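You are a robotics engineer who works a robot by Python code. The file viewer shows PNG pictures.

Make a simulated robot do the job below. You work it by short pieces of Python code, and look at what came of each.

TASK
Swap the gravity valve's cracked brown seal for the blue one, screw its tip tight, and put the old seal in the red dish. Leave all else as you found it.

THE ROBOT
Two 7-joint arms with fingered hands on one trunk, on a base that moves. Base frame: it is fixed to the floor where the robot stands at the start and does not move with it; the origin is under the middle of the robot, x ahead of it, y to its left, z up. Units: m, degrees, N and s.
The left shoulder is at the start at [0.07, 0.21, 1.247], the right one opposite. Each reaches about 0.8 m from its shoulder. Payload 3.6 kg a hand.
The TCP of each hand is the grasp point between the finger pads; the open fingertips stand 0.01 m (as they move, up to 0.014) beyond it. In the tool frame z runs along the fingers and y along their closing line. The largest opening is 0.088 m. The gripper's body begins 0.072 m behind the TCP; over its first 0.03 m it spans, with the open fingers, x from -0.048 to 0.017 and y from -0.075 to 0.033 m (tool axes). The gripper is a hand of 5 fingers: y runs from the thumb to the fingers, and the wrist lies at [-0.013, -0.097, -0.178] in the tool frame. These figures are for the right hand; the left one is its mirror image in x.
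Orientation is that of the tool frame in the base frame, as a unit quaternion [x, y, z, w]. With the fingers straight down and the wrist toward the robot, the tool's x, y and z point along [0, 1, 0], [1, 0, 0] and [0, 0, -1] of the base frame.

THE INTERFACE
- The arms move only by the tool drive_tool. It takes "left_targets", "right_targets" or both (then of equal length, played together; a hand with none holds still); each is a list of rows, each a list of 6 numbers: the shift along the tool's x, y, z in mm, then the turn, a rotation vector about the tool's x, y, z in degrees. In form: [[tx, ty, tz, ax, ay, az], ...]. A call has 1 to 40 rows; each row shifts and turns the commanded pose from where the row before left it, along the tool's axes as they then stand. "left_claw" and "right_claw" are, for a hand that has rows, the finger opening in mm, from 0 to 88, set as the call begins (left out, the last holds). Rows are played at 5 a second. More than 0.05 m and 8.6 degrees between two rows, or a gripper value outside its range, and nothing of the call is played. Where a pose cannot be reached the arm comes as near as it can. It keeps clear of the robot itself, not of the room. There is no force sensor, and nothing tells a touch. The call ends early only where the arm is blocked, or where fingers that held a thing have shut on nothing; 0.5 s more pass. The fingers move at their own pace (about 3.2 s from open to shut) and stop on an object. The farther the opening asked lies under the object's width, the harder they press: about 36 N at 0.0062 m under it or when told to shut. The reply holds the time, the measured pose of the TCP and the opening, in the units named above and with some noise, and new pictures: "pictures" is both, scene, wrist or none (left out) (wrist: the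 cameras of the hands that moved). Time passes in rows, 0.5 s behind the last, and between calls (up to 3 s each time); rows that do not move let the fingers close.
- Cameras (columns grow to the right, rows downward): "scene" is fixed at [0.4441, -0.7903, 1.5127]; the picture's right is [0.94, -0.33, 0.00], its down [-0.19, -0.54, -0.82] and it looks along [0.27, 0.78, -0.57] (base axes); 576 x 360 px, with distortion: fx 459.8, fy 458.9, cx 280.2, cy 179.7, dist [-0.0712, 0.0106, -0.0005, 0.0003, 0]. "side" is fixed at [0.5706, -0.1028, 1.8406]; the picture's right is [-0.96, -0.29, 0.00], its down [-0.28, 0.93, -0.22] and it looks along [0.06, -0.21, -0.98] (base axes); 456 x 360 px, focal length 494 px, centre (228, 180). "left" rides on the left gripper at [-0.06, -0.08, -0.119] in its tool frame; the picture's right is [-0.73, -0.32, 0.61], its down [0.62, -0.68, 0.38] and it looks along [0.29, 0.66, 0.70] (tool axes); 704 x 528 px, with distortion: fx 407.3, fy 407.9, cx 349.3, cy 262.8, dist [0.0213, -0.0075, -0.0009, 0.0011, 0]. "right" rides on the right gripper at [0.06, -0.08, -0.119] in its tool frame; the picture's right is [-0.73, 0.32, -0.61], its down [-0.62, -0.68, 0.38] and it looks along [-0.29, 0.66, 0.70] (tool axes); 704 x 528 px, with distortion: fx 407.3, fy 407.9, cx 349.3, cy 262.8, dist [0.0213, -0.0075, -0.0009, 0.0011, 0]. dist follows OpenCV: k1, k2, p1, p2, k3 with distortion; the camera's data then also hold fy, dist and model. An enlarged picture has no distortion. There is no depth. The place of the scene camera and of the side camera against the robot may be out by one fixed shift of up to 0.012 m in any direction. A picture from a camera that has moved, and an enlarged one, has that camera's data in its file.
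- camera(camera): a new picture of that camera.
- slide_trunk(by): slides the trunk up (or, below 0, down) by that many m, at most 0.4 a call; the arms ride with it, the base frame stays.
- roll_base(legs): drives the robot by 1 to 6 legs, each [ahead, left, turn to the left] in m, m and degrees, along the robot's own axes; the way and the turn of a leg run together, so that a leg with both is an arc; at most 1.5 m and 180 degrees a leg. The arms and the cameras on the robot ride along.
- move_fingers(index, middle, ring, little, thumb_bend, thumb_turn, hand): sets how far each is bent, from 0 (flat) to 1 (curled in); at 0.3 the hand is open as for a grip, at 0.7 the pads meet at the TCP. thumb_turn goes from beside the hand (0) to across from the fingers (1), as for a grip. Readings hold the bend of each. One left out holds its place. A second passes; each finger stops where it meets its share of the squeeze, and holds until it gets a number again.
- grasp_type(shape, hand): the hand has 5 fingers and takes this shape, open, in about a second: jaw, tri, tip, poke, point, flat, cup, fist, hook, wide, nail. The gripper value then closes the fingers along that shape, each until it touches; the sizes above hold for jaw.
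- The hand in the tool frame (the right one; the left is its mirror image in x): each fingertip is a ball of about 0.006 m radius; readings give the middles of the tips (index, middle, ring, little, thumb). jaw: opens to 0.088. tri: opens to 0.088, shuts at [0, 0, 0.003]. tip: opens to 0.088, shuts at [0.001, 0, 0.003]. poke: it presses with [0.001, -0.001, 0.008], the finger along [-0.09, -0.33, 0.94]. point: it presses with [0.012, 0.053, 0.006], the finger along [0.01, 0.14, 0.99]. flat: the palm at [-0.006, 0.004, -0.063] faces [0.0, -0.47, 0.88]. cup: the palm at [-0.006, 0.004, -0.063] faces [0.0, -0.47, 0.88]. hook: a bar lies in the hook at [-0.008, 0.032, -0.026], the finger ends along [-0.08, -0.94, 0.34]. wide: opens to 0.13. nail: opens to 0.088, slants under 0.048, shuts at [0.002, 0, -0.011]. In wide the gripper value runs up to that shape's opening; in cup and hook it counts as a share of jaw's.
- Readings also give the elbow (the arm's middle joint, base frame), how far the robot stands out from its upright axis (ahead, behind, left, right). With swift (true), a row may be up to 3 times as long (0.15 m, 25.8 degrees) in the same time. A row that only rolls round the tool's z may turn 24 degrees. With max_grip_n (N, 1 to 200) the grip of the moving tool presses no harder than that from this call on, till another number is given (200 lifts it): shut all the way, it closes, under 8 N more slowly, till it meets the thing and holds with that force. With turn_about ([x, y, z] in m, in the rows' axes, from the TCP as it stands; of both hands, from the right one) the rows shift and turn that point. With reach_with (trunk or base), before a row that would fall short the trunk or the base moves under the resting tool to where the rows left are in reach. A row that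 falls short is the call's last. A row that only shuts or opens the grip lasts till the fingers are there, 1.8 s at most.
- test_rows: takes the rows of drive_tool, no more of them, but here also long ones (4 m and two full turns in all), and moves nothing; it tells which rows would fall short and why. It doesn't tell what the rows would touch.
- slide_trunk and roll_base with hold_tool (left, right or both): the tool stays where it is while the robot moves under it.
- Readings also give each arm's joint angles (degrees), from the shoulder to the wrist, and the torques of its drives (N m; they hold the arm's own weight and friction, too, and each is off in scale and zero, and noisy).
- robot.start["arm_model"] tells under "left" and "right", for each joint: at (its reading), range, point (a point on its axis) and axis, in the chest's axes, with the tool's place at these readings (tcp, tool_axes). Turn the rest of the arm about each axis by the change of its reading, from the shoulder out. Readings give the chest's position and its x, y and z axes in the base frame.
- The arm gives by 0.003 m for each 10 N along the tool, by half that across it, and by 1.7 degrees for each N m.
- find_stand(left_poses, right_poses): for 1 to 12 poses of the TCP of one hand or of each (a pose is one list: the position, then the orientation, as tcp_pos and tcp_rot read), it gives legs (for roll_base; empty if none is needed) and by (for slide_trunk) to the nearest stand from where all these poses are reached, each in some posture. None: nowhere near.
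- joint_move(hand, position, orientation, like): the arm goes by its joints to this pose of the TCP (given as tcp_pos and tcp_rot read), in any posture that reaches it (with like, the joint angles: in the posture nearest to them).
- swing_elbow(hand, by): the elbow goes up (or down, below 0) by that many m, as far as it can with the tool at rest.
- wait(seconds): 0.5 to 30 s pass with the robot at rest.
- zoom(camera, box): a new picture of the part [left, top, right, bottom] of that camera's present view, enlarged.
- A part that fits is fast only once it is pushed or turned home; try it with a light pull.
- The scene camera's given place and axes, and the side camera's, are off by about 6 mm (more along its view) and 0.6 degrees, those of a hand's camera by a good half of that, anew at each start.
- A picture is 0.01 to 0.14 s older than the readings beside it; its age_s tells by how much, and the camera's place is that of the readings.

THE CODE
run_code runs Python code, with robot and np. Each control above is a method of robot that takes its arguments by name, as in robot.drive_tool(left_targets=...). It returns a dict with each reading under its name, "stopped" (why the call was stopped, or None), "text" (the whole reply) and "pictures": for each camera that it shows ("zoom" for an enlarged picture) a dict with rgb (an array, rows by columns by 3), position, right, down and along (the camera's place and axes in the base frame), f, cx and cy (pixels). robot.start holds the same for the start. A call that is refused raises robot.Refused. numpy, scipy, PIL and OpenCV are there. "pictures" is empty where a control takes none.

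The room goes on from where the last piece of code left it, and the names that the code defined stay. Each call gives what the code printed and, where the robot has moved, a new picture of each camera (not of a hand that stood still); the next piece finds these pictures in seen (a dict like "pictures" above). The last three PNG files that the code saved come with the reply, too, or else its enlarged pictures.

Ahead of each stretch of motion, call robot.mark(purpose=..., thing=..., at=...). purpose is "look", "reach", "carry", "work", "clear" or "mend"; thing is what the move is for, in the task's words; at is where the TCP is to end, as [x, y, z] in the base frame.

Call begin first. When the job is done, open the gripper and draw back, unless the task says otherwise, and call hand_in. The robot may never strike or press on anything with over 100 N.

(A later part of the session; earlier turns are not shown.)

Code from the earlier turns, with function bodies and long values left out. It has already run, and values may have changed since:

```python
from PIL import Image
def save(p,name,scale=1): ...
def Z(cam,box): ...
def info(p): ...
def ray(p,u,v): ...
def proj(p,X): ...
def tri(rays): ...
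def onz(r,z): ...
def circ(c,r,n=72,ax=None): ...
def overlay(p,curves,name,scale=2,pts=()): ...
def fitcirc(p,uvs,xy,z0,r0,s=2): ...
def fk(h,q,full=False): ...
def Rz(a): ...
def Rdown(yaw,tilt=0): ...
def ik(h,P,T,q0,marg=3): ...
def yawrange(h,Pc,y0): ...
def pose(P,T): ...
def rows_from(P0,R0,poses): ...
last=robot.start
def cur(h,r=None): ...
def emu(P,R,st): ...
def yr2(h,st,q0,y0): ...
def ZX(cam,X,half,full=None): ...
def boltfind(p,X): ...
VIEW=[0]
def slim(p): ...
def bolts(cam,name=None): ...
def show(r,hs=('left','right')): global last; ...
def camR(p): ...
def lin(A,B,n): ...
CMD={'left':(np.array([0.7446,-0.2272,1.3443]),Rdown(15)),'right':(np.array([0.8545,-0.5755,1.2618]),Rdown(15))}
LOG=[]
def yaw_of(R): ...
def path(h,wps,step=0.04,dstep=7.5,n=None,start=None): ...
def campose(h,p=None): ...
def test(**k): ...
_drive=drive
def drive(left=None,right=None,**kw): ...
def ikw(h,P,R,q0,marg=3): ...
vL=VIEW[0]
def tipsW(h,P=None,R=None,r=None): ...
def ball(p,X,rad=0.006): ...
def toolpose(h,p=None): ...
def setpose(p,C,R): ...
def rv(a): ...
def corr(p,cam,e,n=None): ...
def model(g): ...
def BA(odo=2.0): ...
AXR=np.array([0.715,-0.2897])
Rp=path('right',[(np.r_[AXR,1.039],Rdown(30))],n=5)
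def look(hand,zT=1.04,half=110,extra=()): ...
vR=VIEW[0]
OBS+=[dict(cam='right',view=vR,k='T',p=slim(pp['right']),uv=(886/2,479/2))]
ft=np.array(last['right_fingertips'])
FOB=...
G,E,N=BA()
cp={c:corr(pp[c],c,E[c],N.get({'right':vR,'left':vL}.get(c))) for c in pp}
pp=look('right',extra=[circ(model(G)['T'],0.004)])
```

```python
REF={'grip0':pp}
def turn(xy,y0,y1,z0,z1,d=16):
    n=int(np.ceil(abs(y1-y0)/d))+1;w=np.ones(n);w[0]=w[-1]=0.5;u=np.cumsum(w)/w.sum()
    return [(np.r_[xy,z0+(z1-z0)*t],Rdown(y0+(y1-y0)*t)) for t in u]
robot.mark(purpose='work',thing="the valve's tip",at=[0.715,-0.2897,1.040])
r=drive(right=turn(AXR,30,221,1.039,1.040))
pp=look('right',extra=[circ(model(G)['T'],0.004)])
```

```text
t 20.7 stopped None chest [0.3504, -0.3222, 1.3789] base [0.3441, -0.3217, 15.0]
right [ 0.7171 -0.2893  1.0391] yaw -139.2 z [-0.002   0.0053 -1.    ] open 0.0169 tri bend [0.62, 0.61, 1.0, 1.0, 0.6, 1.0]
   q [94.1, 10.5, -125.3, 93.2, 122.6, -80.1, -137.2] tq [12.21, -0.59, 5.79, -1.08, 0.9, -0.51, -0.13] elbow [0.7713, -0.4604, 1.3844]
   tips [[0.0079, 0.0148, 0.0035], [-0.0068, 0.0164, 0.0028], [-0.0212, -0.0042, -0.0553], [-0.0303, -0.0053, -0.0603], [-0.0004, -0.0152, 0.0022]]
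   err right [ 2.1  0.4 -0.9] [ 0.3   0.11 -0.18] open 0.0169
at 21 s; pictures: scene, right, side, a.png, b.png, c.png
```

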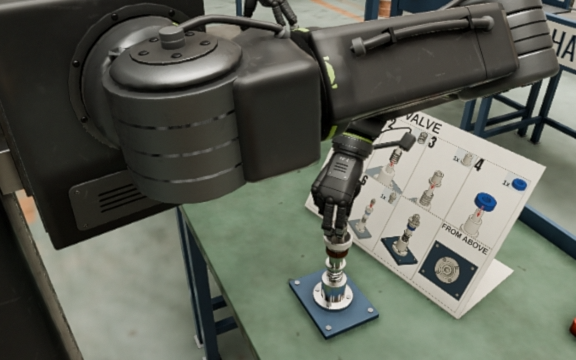

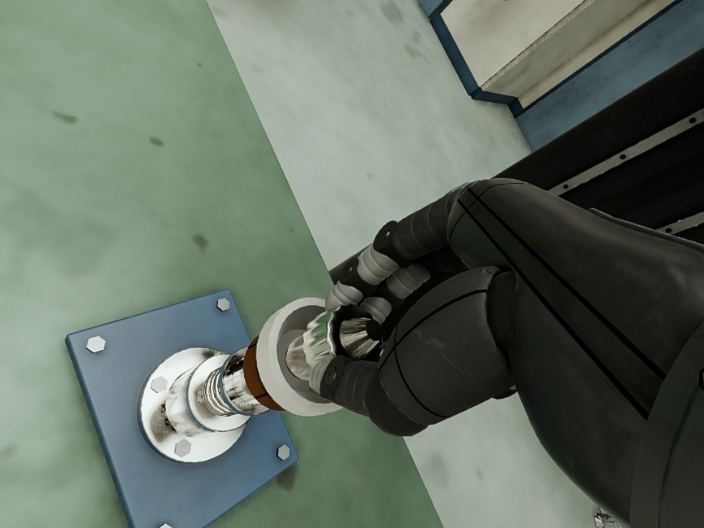

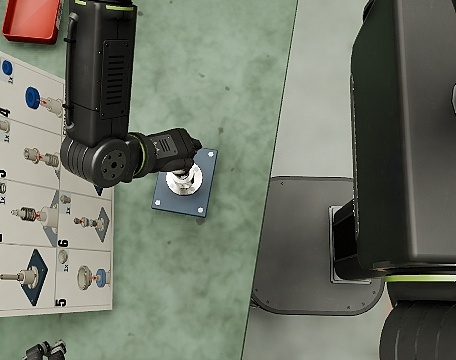

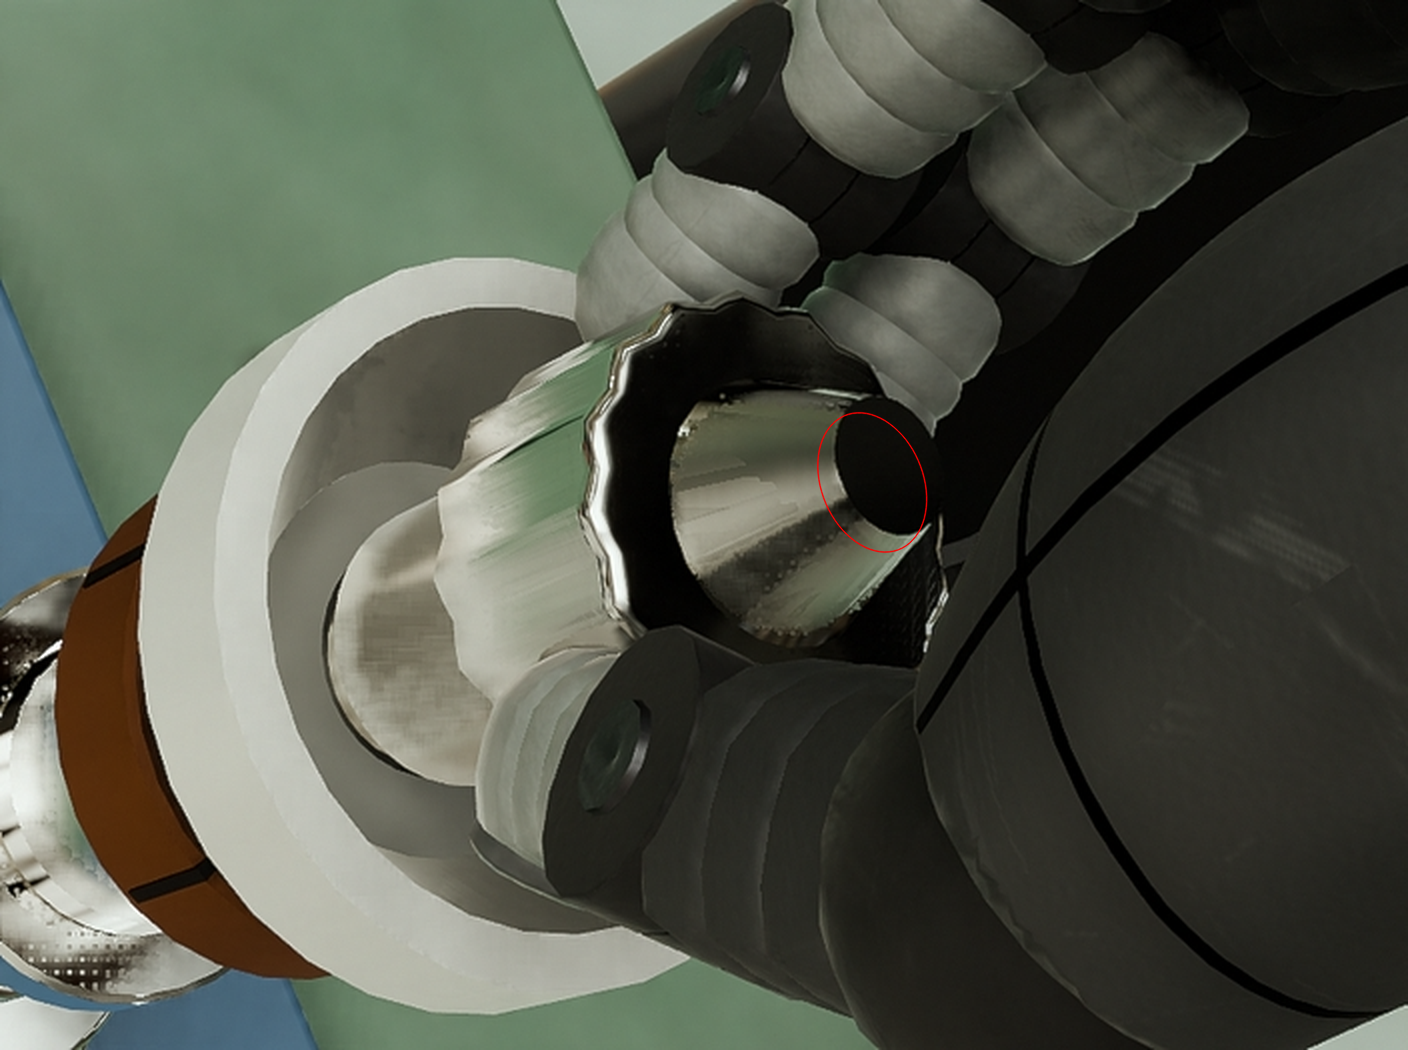

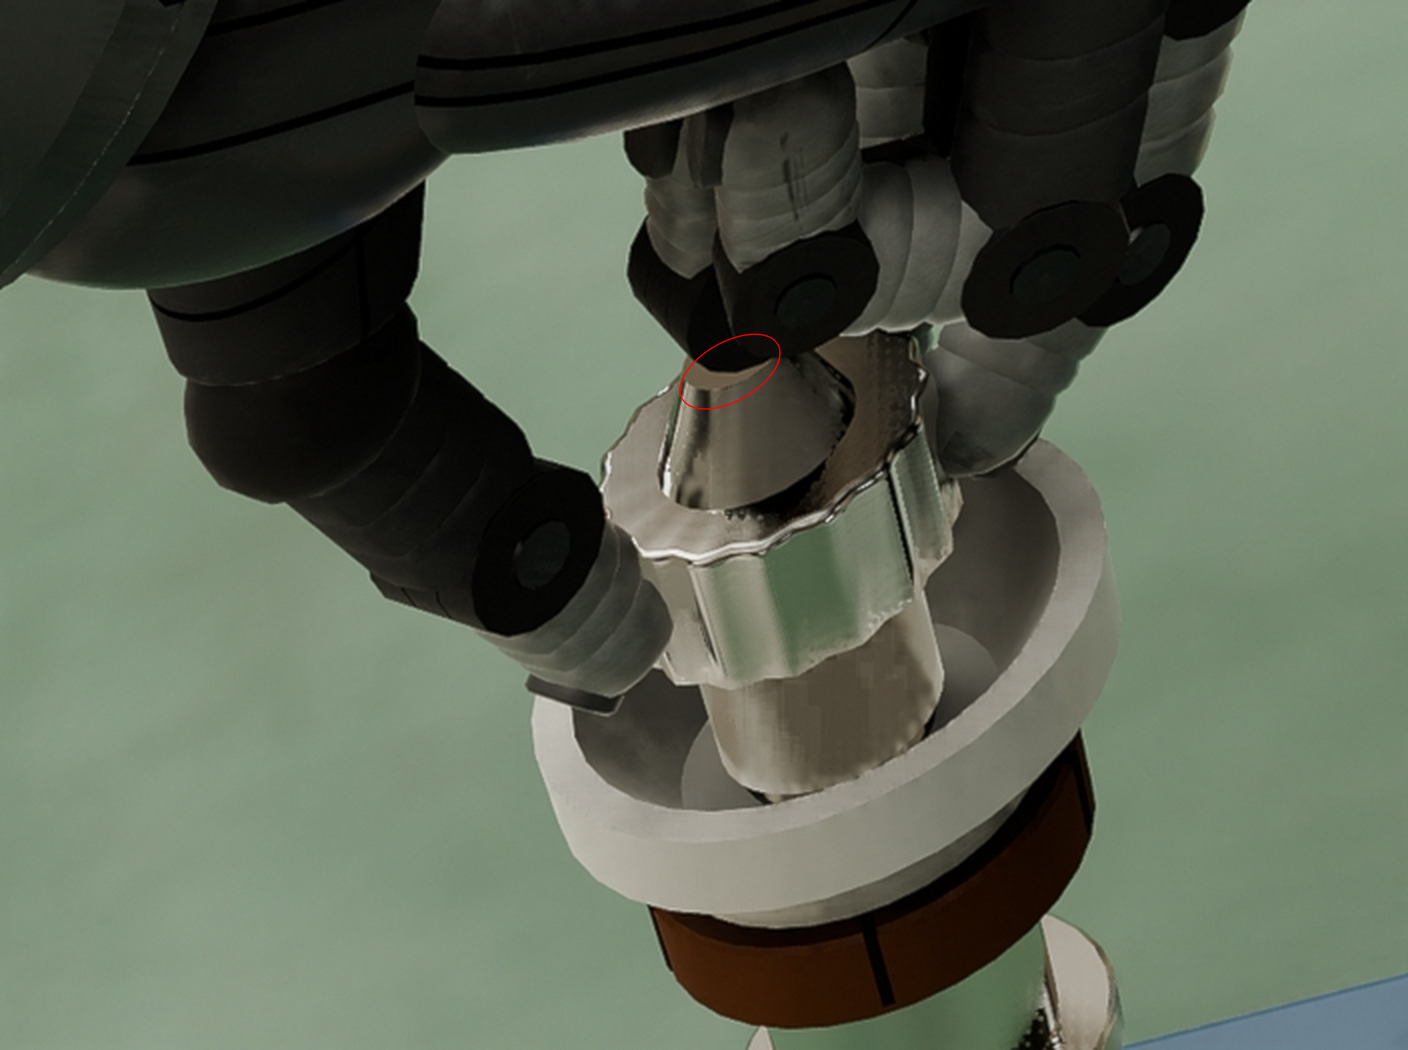

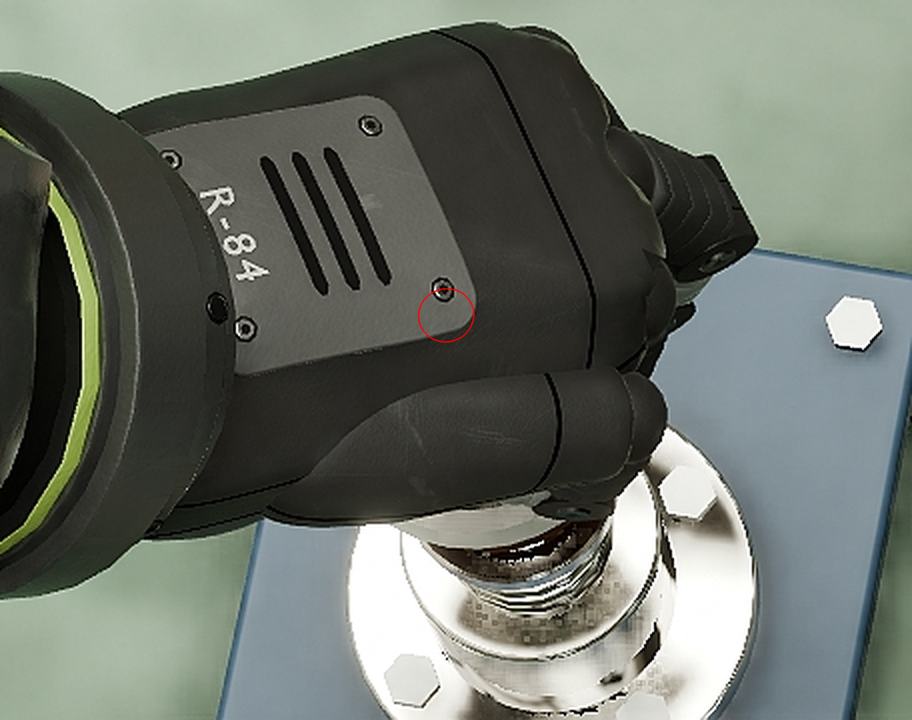

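```python
t1=bolts('right');t2=bolts('left');REF['s1']=pp
r=drive(right=[CMD['right']]+turn(AXR,221,32,1.040,1.0405,d=22),right_claw=38,quiet=True)
r=drive(right=[CMD['right']],right_claw=0,quiet=True);print(r['right_fingertips'])
r=drive(right=turn(AXR,32,221,1.0405,1.0435))
pp=look('right',extra=[circ(model(G)['T'],0.004)])
```

```text
right 9 B area 0.89 [ 0.6616 -0.2357  0.872 ]
right 9 C area 0.91 [ 0.6746 -0.3517  0.872 ]
right 9 D area 0.91 [ 0.7606 -0.342   0.872 ]
left 10 A area 0.94 [ 0.7485 -0.2281  0.872 ]
left 10 B area 0.95 [ 0.6612 -0.2379  0.872 ]
left 10 C area 0.93 [ 0.6746 -0.3553  0.872 ]
left 10 D area 0.91 [ 0.7618 -0.3455  0.872 ]
   err right [-0.7  1.1  0.4] [-0.16 -0.04 -0.05] open 0.0382
   err right [-0.1  0.4 -0.1] [-0.16 -0.04  0.  ] open 0.0181
[[0.0071, 0.0158, 0.0031], [-0.008, 0.0164, 0.0031], [-0.0197, -0.0062, -0.0511], [-0.0298, -0.0072, -0.0563], [-0.0006, -0.0165, 0.0021]]
t 30.0 stopped None chest [0.3481, -0.3264, 1.3765] base [0.344, -0.3218, 15.0]
right [ 0.7132 -0.2975  1.0435] yaw -138.8 z [-0.0036  0.0017 -1.    ] open 0.0127 tri bend [0.7, 0.68, 1.0, 1.0, 0.74, 0.99]
   q [96.5, 9.8, -127.6, 94.4, 124.9, -78.5, -138.1] tq [15.92, -0.17, 9.18, -4.61, 0.09, 0.97, -0.28] elbow [0.773, -0.4577, 1.3919]
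   tips [[0.0014, 0.0088, 0.0024], [-0.007, 0.0104, 0.0015], [-0.0207, -0.004, -0.0552], [-0.031, -0.005, -0.0591], [0.0092, 0.0089, -0.0081]]
   err right [-1.8 -7.8  0. ] [0.1  0.21 0.23] open 0.0127
at 31 s; pictures: scene, right, side, a.png, b.png, c.png
```

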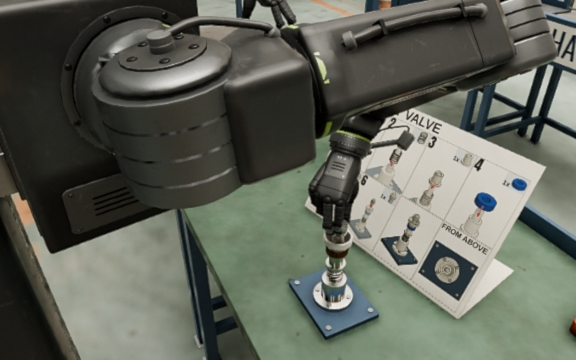

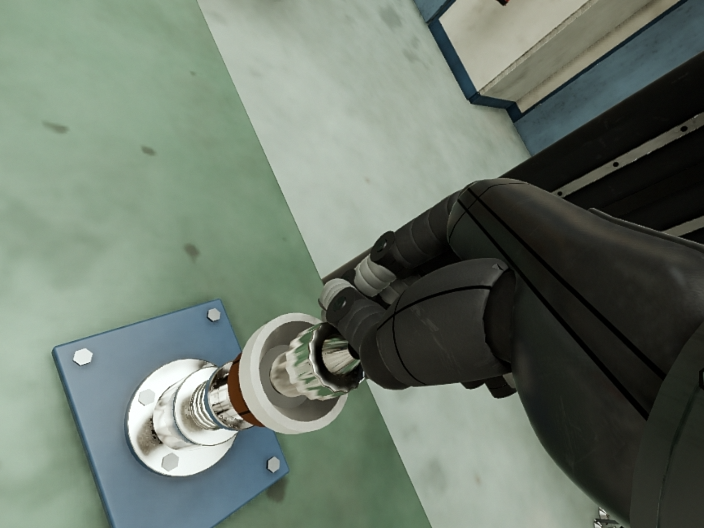

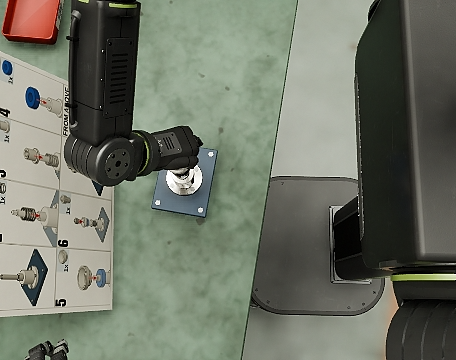

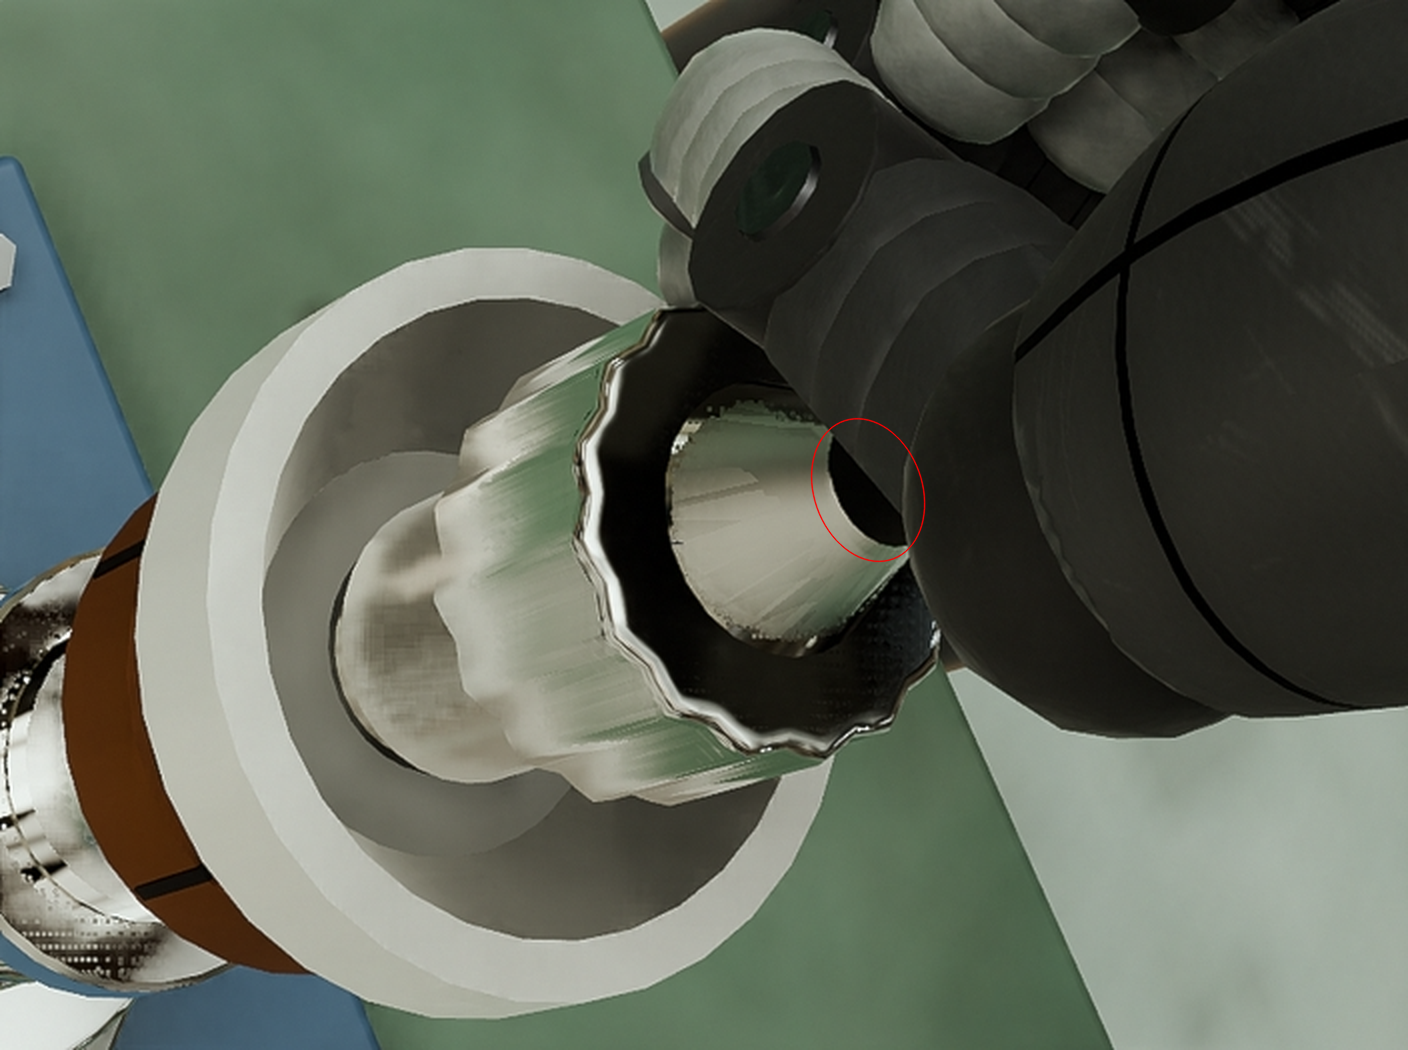

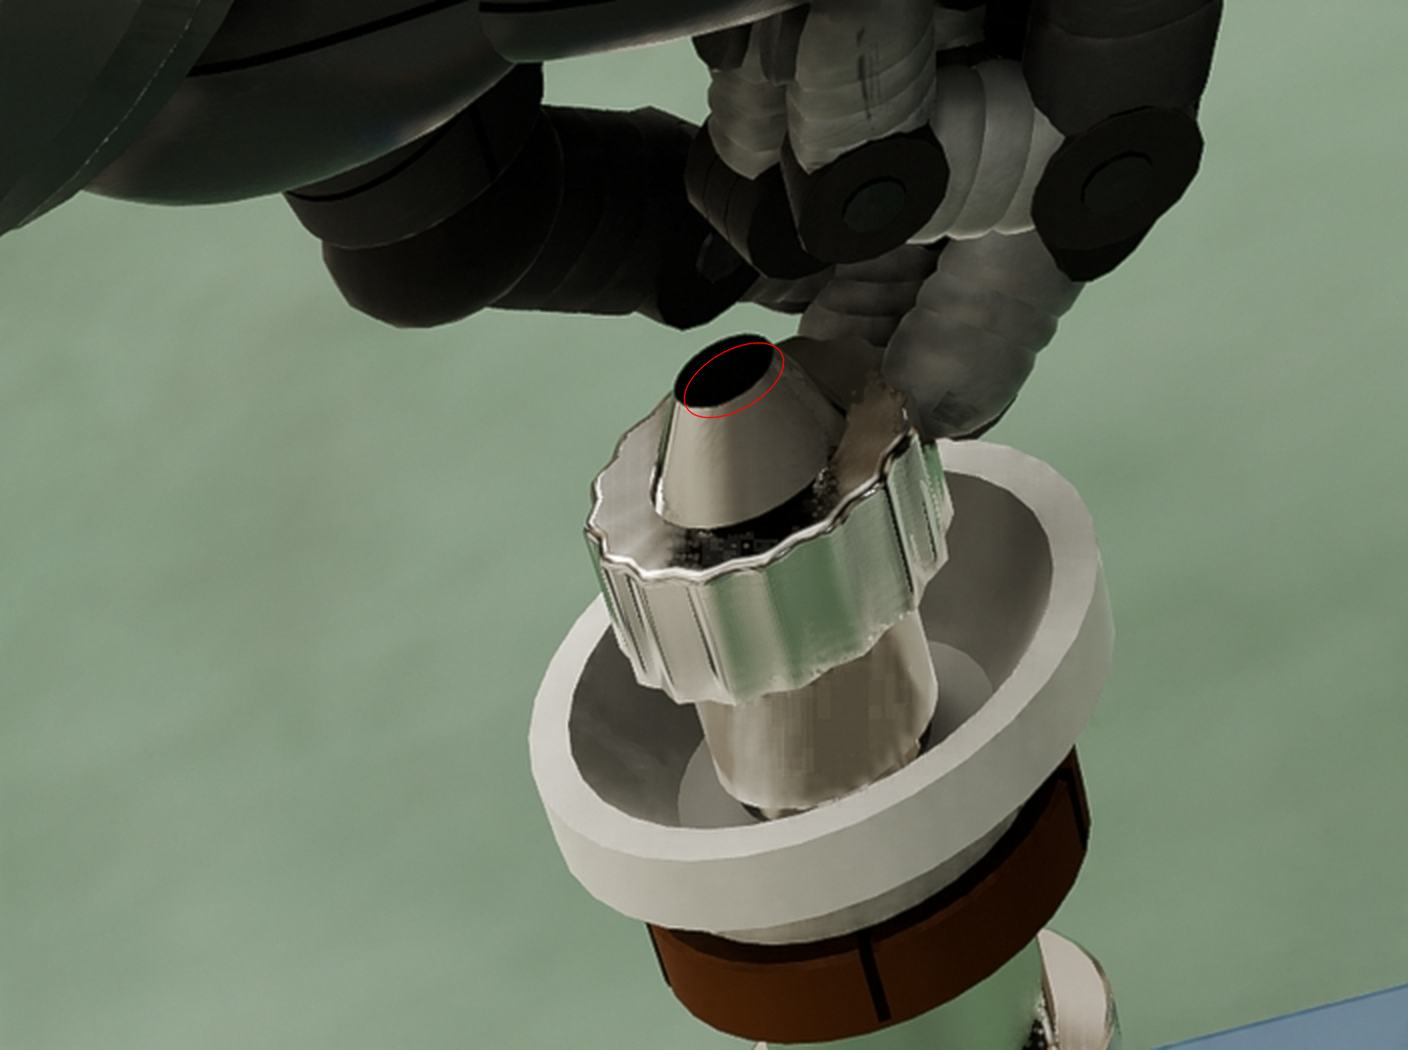

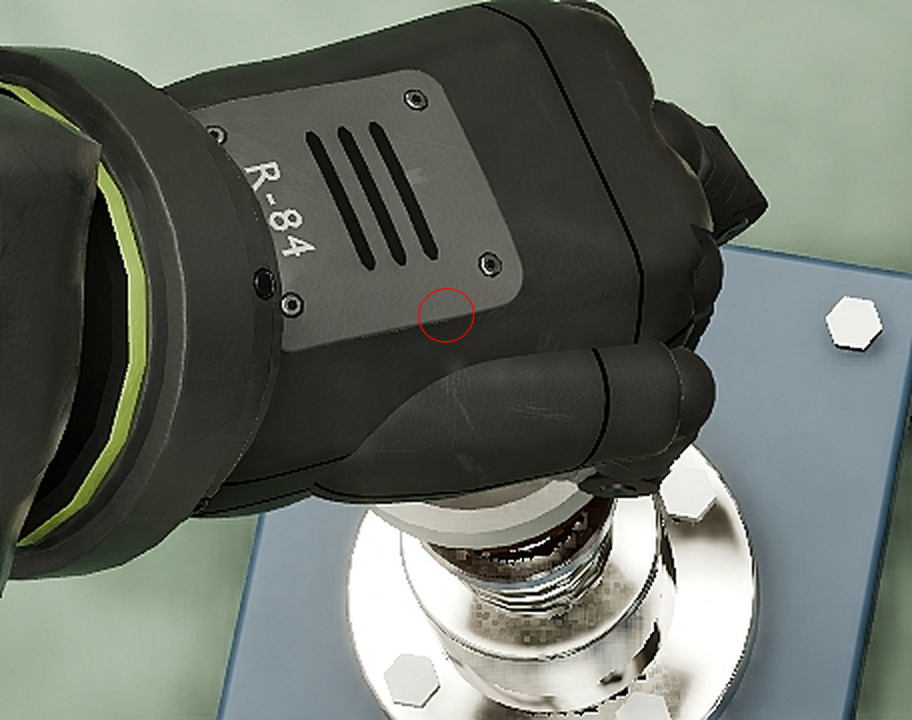

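```python
robot.mark(purpose='mend',thing="the valve's tip",at=[0.715,-0.2897,1.038])
R=Rdown(221);P=np.r_[AXR,1.0435]
r=drive(right=[(P+R@[0.002,0.008,0],R),(P+R@[0.004,0.014,-0.004],R),(P+R@[0.004,0.014,-0.016],R),(P+R@[0.002,0.008,-0.027],Rdown(215))],quiet=True)
r=drive(right=[(np.r_[AXR,1.072],Rdown(208))]+turn(AXR,208,72,1.072,1.072,d=22),right_claw=42)
pp=look('right',extra=[circ(model(G)['T'],0.004)])
```

```text
err right [ -1.1   2.8 -26.8] [-0.15  0.46  6.07] open 0.0044
STOPPED time: 31.7
left_tcp_pos: [0.7022, 0.0497, 1.2516]
left_tcp_rot: [0.923, 0.385, 0.0, -0.001]
left_opening: 0.0879
left_shape: jaw
left_bend: [0.3, 0.3, 0.3, 0.3, 0.3, 0.97]
left_fingertips: [[-0.0054, 0.0486, 0.0024], [0.0087, 0.0505, 0.0029], [0.0234, 0.0499, 0.0001], [0.0362, 0.0483, -0.0152], [0.0003, -0.0509, 0.0005]]
left_joint angles: [123.6, 78.5, -117.2, 116.2, 114.4, -58.9, -27.6]
left_joint torques: [8.42, -5.61, 5.22, -0.22, 0.29, 0.3, 0.05]
left_elbow: [0.3593, 0.2041, 1.4094]
right_tcp_pos: [0.7092, -0.2937, 1.0437]
right_tcp_rot: [0.91, -0.414, -0.003, 0.003]
right_opening: 0.0044
t 34.4 stopped None chest [0.35, -0.3215, 1.3766] base [0.3441, -0.3217, 15.0]
right [ 0.7182 -0.2852  1.0465] yaw 78.1 z [-0.008   0.0008 -1.    ] open 0.0426 tri bend [0.51, 0.51, 0.95, 0.97, 0.5, 1.0]
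   q [85.0, 47.2, -117.9, 129.2, 41.8, -36.3, 40.1] tq [8.73, 1.46, 4.21, 0.6, -0.21, 0.38, -0.12] elbow [0.7392, -0.6498, 1.3419]
   tips [[0.0076, 0.0265, 0.0041], [-0.0069, 0.0276, 0.0024], [-0.0213, -0.0059, -0.0475], [-0.0316, -0.0056, -0.0532], [0.0006, -0.0277, 0.0021]]
   err right [  3.2   4.5 -25.5] [0.07 0.45 6.07] open 0.0426
at 34 s; pictures: scene, right, side, a.png, b.png, c.png
```

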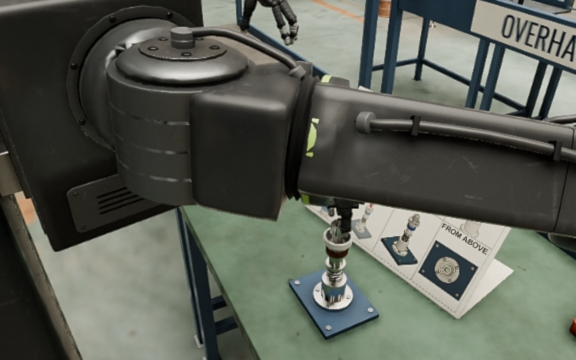

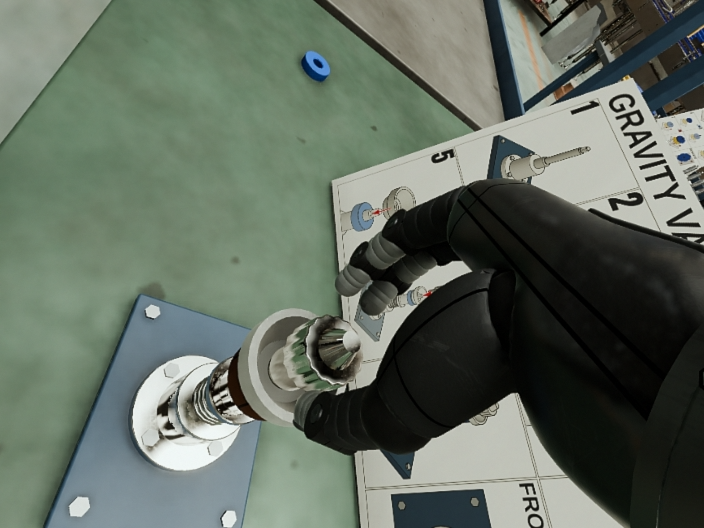

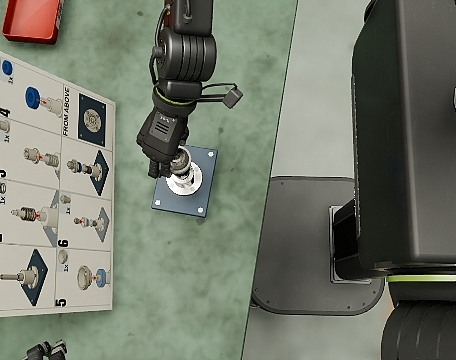

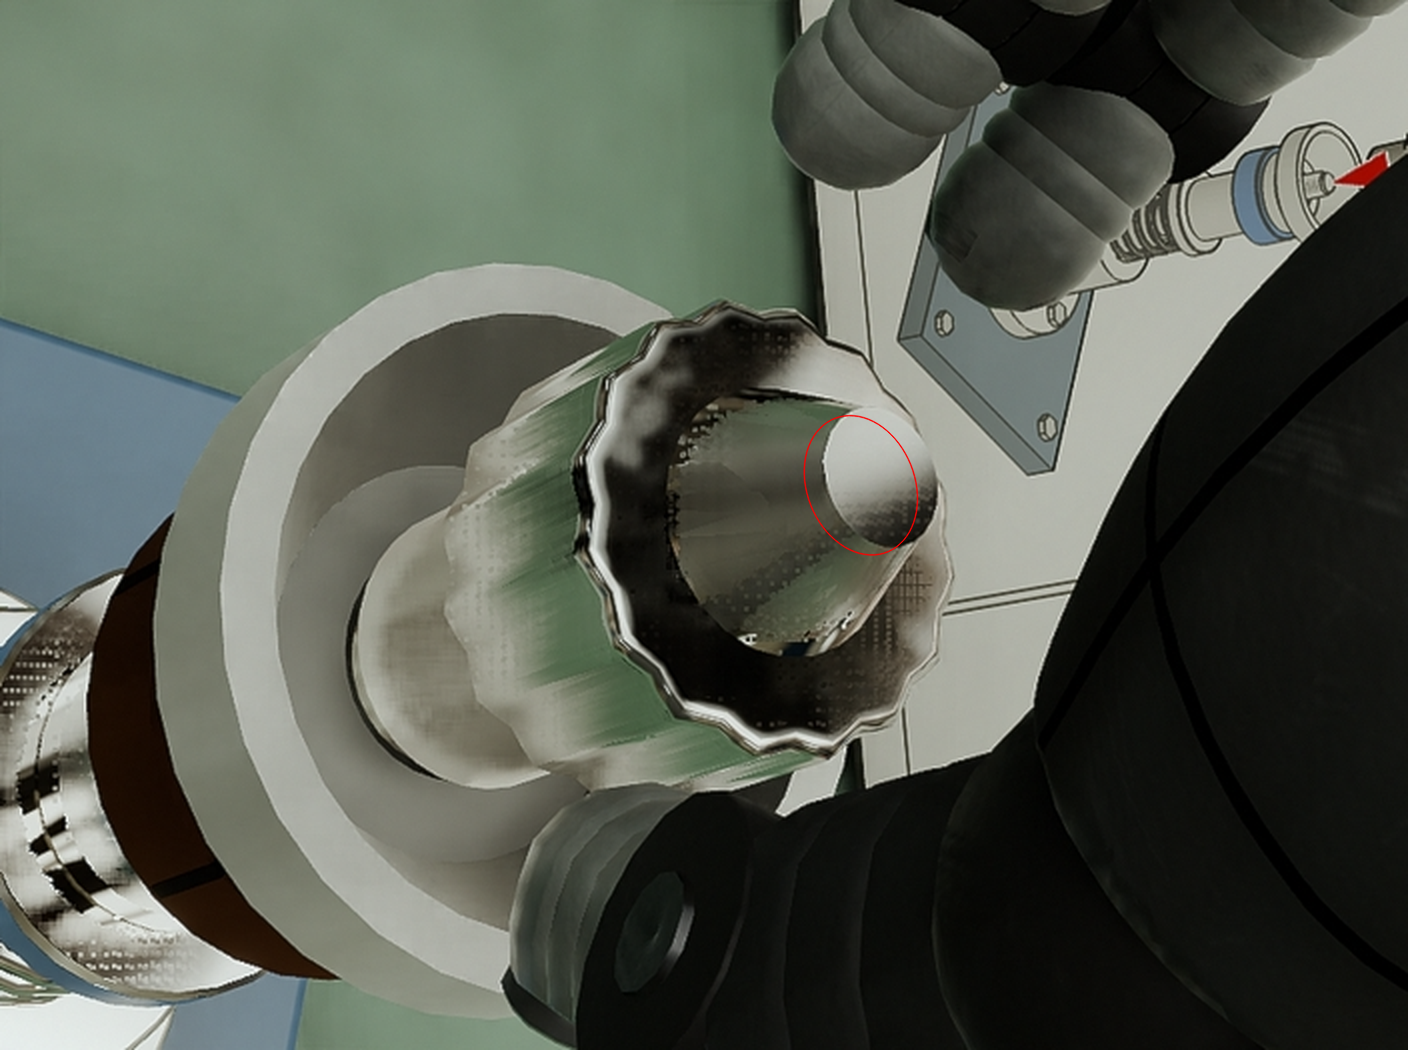

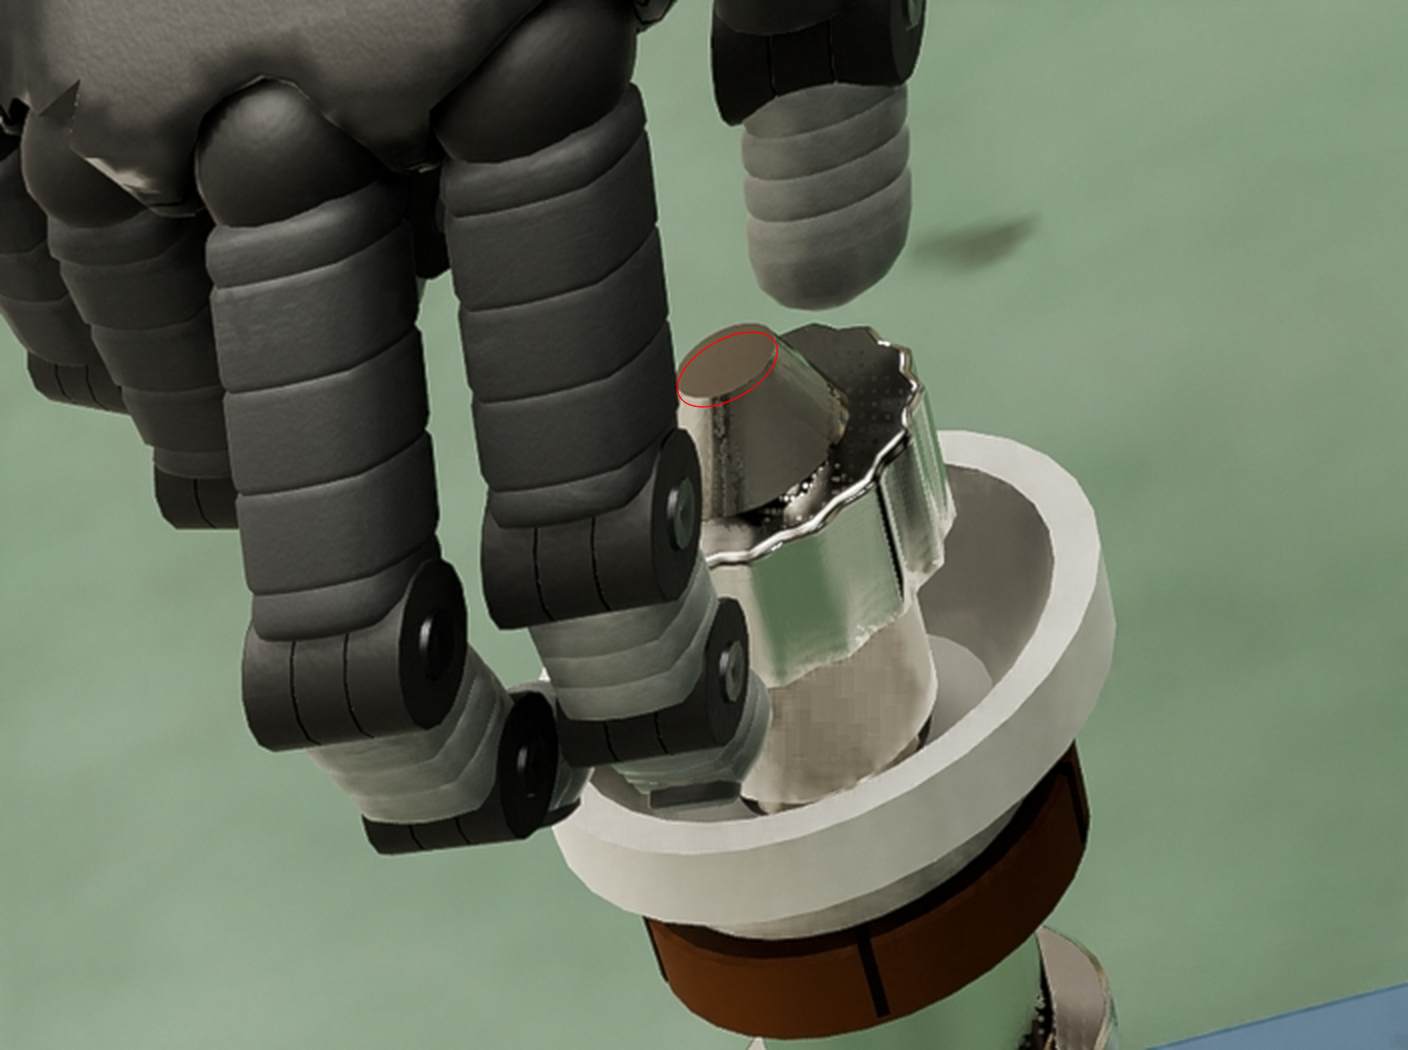

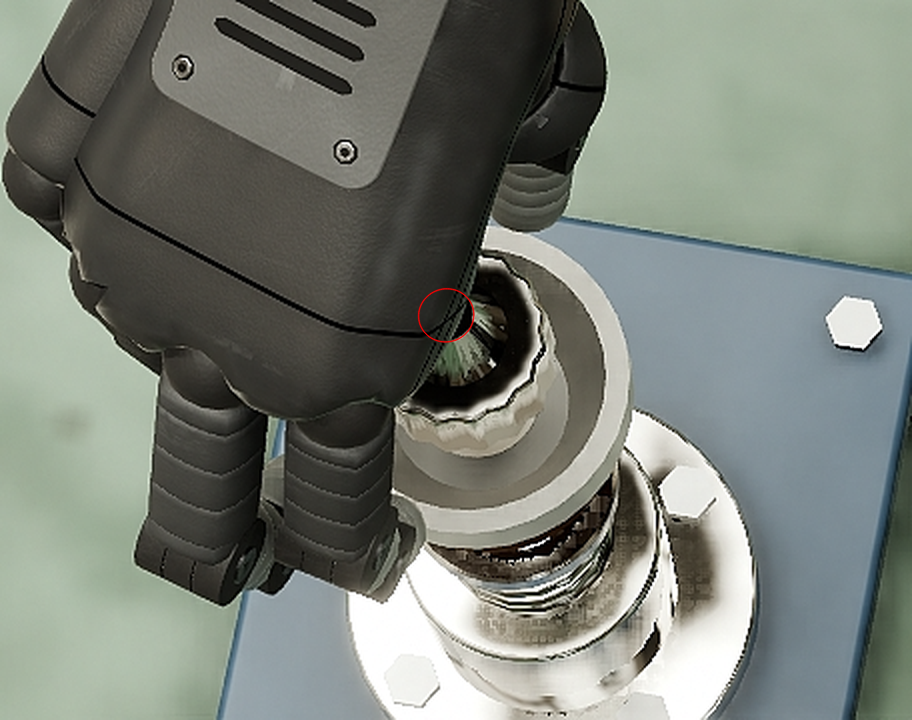

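```python
print(LOG[-2][1]['stopped'])
REF['s2']=pp
t1=bolts('right');vR=VIEW[0];t2=bolts('left');vL=VIEW[0]
G,E,N=BA()
def truepose(h,v):
    p=[o['p'] for o in OBS if o['view']==v][0];P,R=toolpose(h,p);return P+N[v][:3]/1000,rv(N[v][3:])@R
for v in (6,8,9,vR):
    P,R=truepose('right',v);print(v,P,round(yaw_of(R),2),R[:,2])
AX=G[:2]/1000
def zon(p,uv,xy):
    o,d=ray(p,*uv);X,res=tri([(o,d),(np.r_[xy,1.0],np.array([0,0,1.]))]);return X[2],res[0]*2
print('tip top now L',zon(corr(pp['left'],'left',E['left'],N[vL]),(727/2,360.5/2),AX),'R',zon(corr(pp['right'],'right',E['right'],N[vR]),(880/2,477/2),AX))
br=ZX('right',[0.71,0.165,0.87],55);save(br,'a.png',2);brc=corr(br,'right',E['right'],N[vR])
def crop(p,box,s=4): return np.array(Image.fromarray(p['rgb']).crop(box).resize(((box[2]-box[0])*s,(box[3]-box[1])*s),Image.LANCZOS))
Image.fromarray(np.hstack([crop(REF[k]['left'],(370,150,500,430)) for k in('grip0','s1','s2')])).save('b.png')
```

```text
stopped in row 1 (right hand): the held thing left the tool; the commanded pose is now the measured one
right 11 B area 0.91 [ 0.6709 -0.2347  0.872 ]
right 11 C area 0.89 [ 0.6836 -0.3503  0.872 ]
right 11 D area 0.91 [ 0.7695 -0.3409  0.872 ]
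left 12 A area 0.95 [ 0.7481 -0.2264  0.872 ]
left 12 B area 0.94 [ 0.661  -0.2364  0.872 ]
left 12 C area 0.90 [ 0.6746 -0.3536  0.872 ]
left 12 D area 0.92 [ 0.7616 -0.3435  0.872 ]
g [ 715.5814 -289.5414    6.4748   43.1341   58.1873  874.5756 1053.7432 1015.    ] sd [ 0.4474  0.4421  0.1062  0.1105  0.1442  1.018   0.7975 30.    ] cost 35.58390741716696 dof 103 odo [-0.6876 -0.3022  0.0185]
scene [ -0.74  -0.63 -12.25   0.41  -0.13   0.3 ]
side [ 1.95  5.58 -1.    0.11 -0.02  0.39]
left [-0.51 -1.08  9.08  0.09  0.1  -0.05]
right [-0.45 -0.96 -3.7   0.16 -0.27  0.03]
3 [-0.39  0.13 -0.06  0.    0.01  0.  ]
4 [ 0.25 -0.2   0.22 -0.03  0.    0.02]
5 [ 0.49  0.3  -0.08 -0.03 -0.01  0.01]
6 [ 0.6  -0.23 -0.19 -0.01 -0.03 -0.02]
7 [-0.03 -0.31 -0.06 -0.01  0.06  0.  ]
8 [-0.83  0.32  0.35  0.15  0.    0.08]
9 [ 0.34  0.65 -0.24  0.04 -0.03 -0.04]
10 [ 0.12  0.34 -0.19  0.03  0.    0.02]
11 [-0.62 -0.47  0.16 -0.04  0.01  0.01]
12 [ 0.22 -0.51 -0.04 -0.03 -0.05 -0.04]
6 [ 0.7171 -0.2929  1.085 ] 47.81 [-0.0018  0.0017 -1.    ]
8 [ 0.7165 -0.2901  1.0382] 30.05 [-0.0047 -0.0011 -1.    ]
9 [ 0.7168 -0.2897  1.0389] -139.19 [-0.0047  0.0026 -1.    ]
11 [ 0.7179 -0.2859  1.0465] 78.11 [-0.0075  0.0035 -1.    ]
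tip top now L (np.float64(1.0552006161498506), array([-0., -0.,  0.])) R (np.float64(1.0546198316559512), array([ 0., -0.,  0.]))
at 34 s; pictures: a.png, b.png
```

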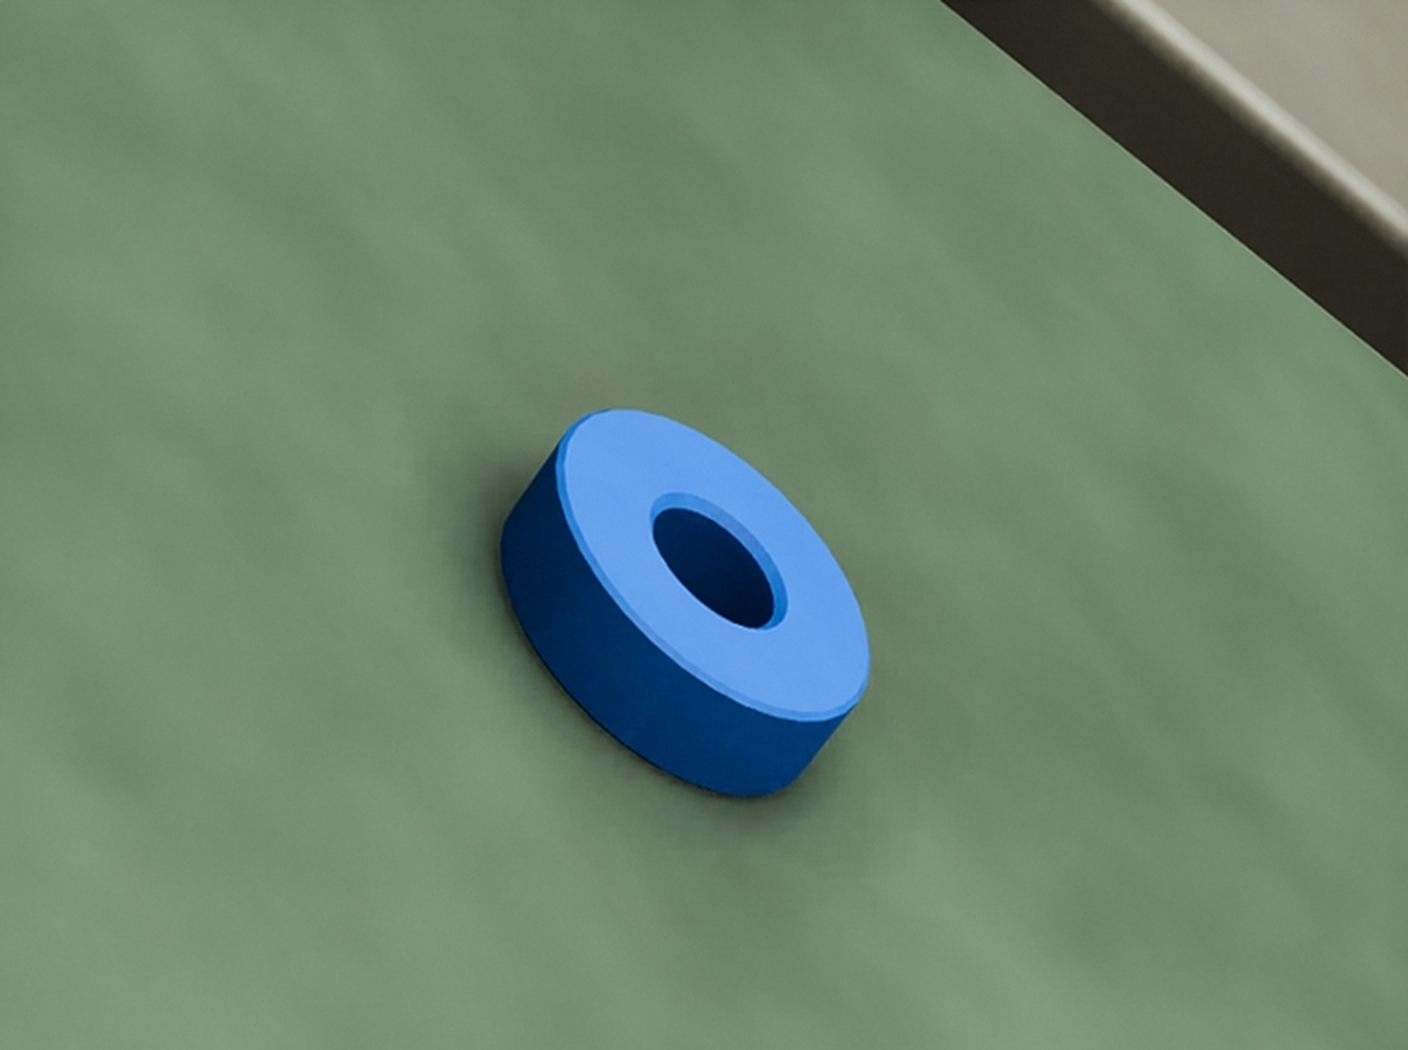

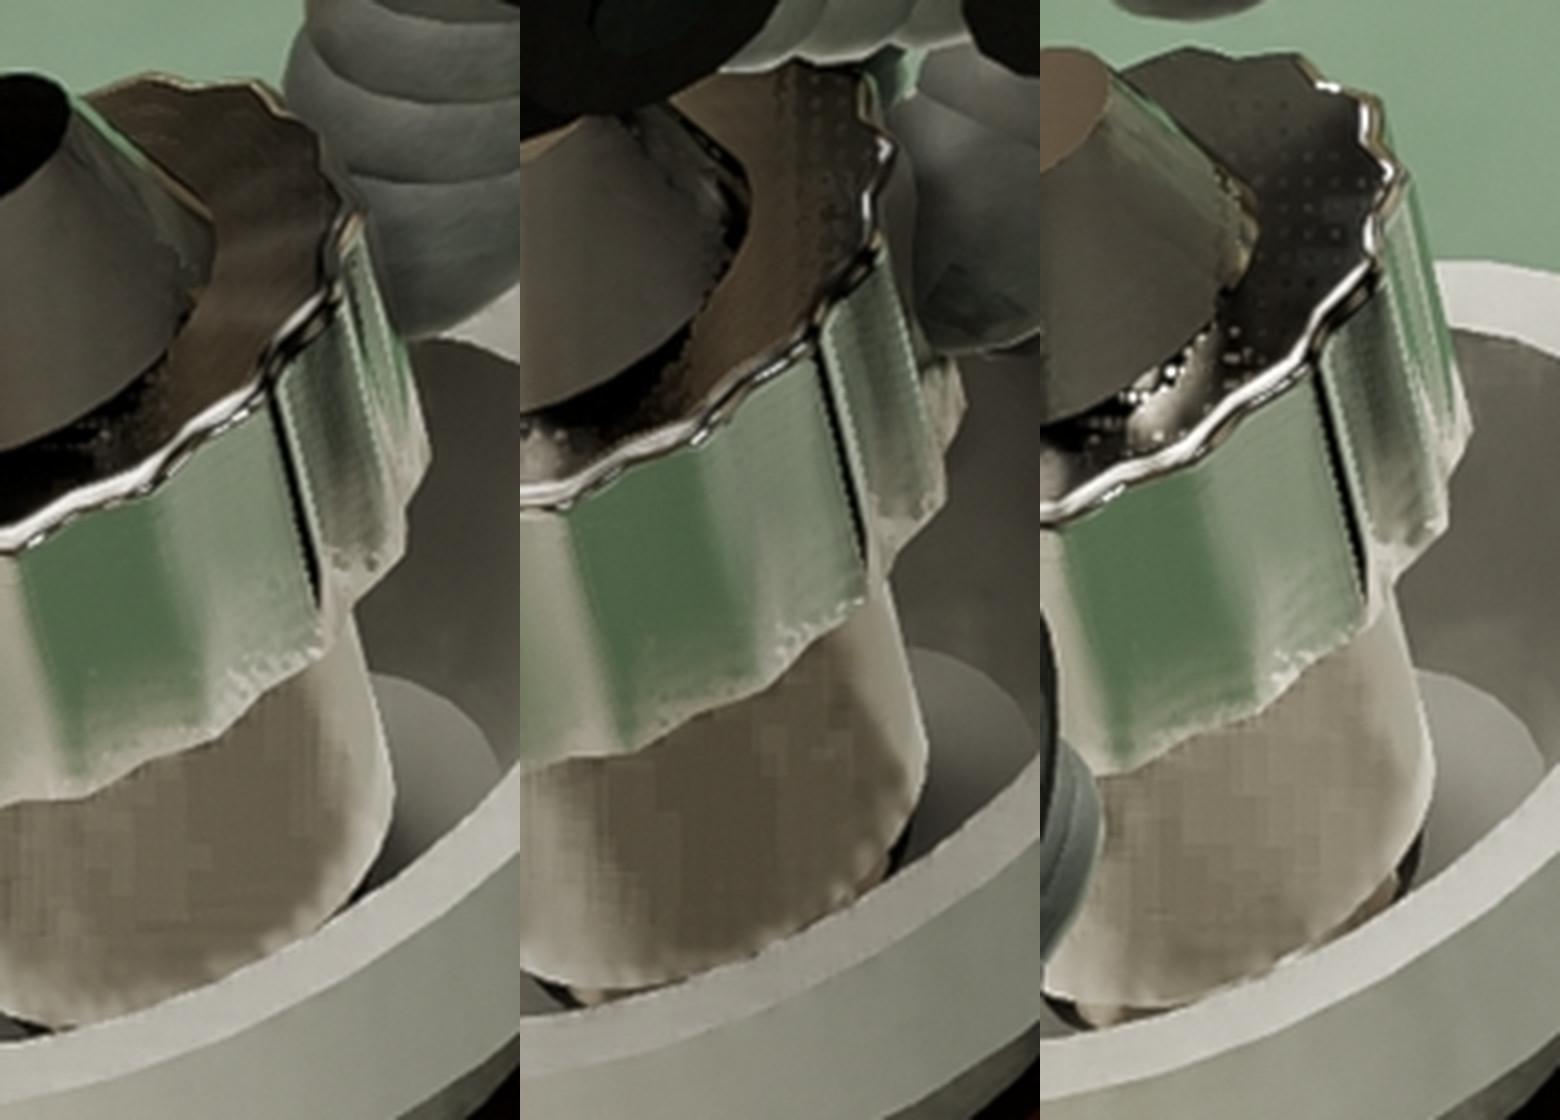

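```python
def drive(left=None,right=None,**kw):
    t=test(left=left,right=right)
    if 'short' in t and 'reach_with' not in kw: raise RuntimeError(t)
    r=_drive(left=left,right=right,**kw)
    if r['stopped'] or 'out of reach' in r['text']:
        for h,v in (('left',left),('right',right)):
            if v: CMD[h]=cur(h,r)
        raise RuntimeError('ended early: '+str(r['stopped'])+str([l for l in r['text'].split('\n') if 'reach' in l]))
    return r
CMD['right']=truepose('right',vR)
AXR=AX.copy()
r=drive(right=turn(AXR,78,33,1.044,1.038,d=16),right_claw=38,quiet=True)
r=drive(right=[CMD['right']],right_claw=0,max_grip_n=18,quiet=True);print(r['right_fingertips'])
robot.mark(purpose='work',thing="the valve's tip",at=[0.7156,-0.2895,1.039])
r=drive(right=turn(AXR,33,221,1.038,1.0392))
pp=look('right',extra=[circ(model(G)['T'],0.004)])
```

```text
err right [-0.2 -0.1 -0.2] [-0.05 -0.1  -0.13] open 0.0364
   err right [-1.1  0.6 -1. ] [-0.41 -0.04 -0.13] open 0.0181
[[0.0081, 0.0158, 0.0033], [-0.0069, 0.0157, 0.0032], [-0.0211, -0.006, -0.0509], [-0.0305, -0.0066, -0.0557], [0.0005, -0.0165, 0.0022]]
t 40.6 stopped None chest [0.3499, -0.3212, 1.378] base [0.3441, -0.3217, 15.0]
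right [ 0.7144 -0.2873  1.039 ] yaw -139.0 z [-0.0043 -0.0046 -1.    ] open 0.0176 tri bend [0.61, 0.62, 1.0, 1.0, 0.62, 1.0]
   q [95.1, 9.1, -127.1, 92.9, 124.3, -79.0, -137.8] tq [12.45, 0.63, 3.89, -0.38, 0.79, -1.17, -0.06] elbow [0.7745, -0.4555, 1.3879]
   tips [[0.0066, 0.0163, 0.0028], [-0.0069, 0.0152, 0.0031], [-0.0206, -0.0043, -0.0552], [-0.0306, -0.005, -0.0587], [0.0012, -0.0156, 0.003]]
   err right [-1.2  2.2 -0.2] [-0.27  0.25 -0.03] open 0.0176
at 41 s; pictures: scene, right, side, a.png, b.png, c.png
```

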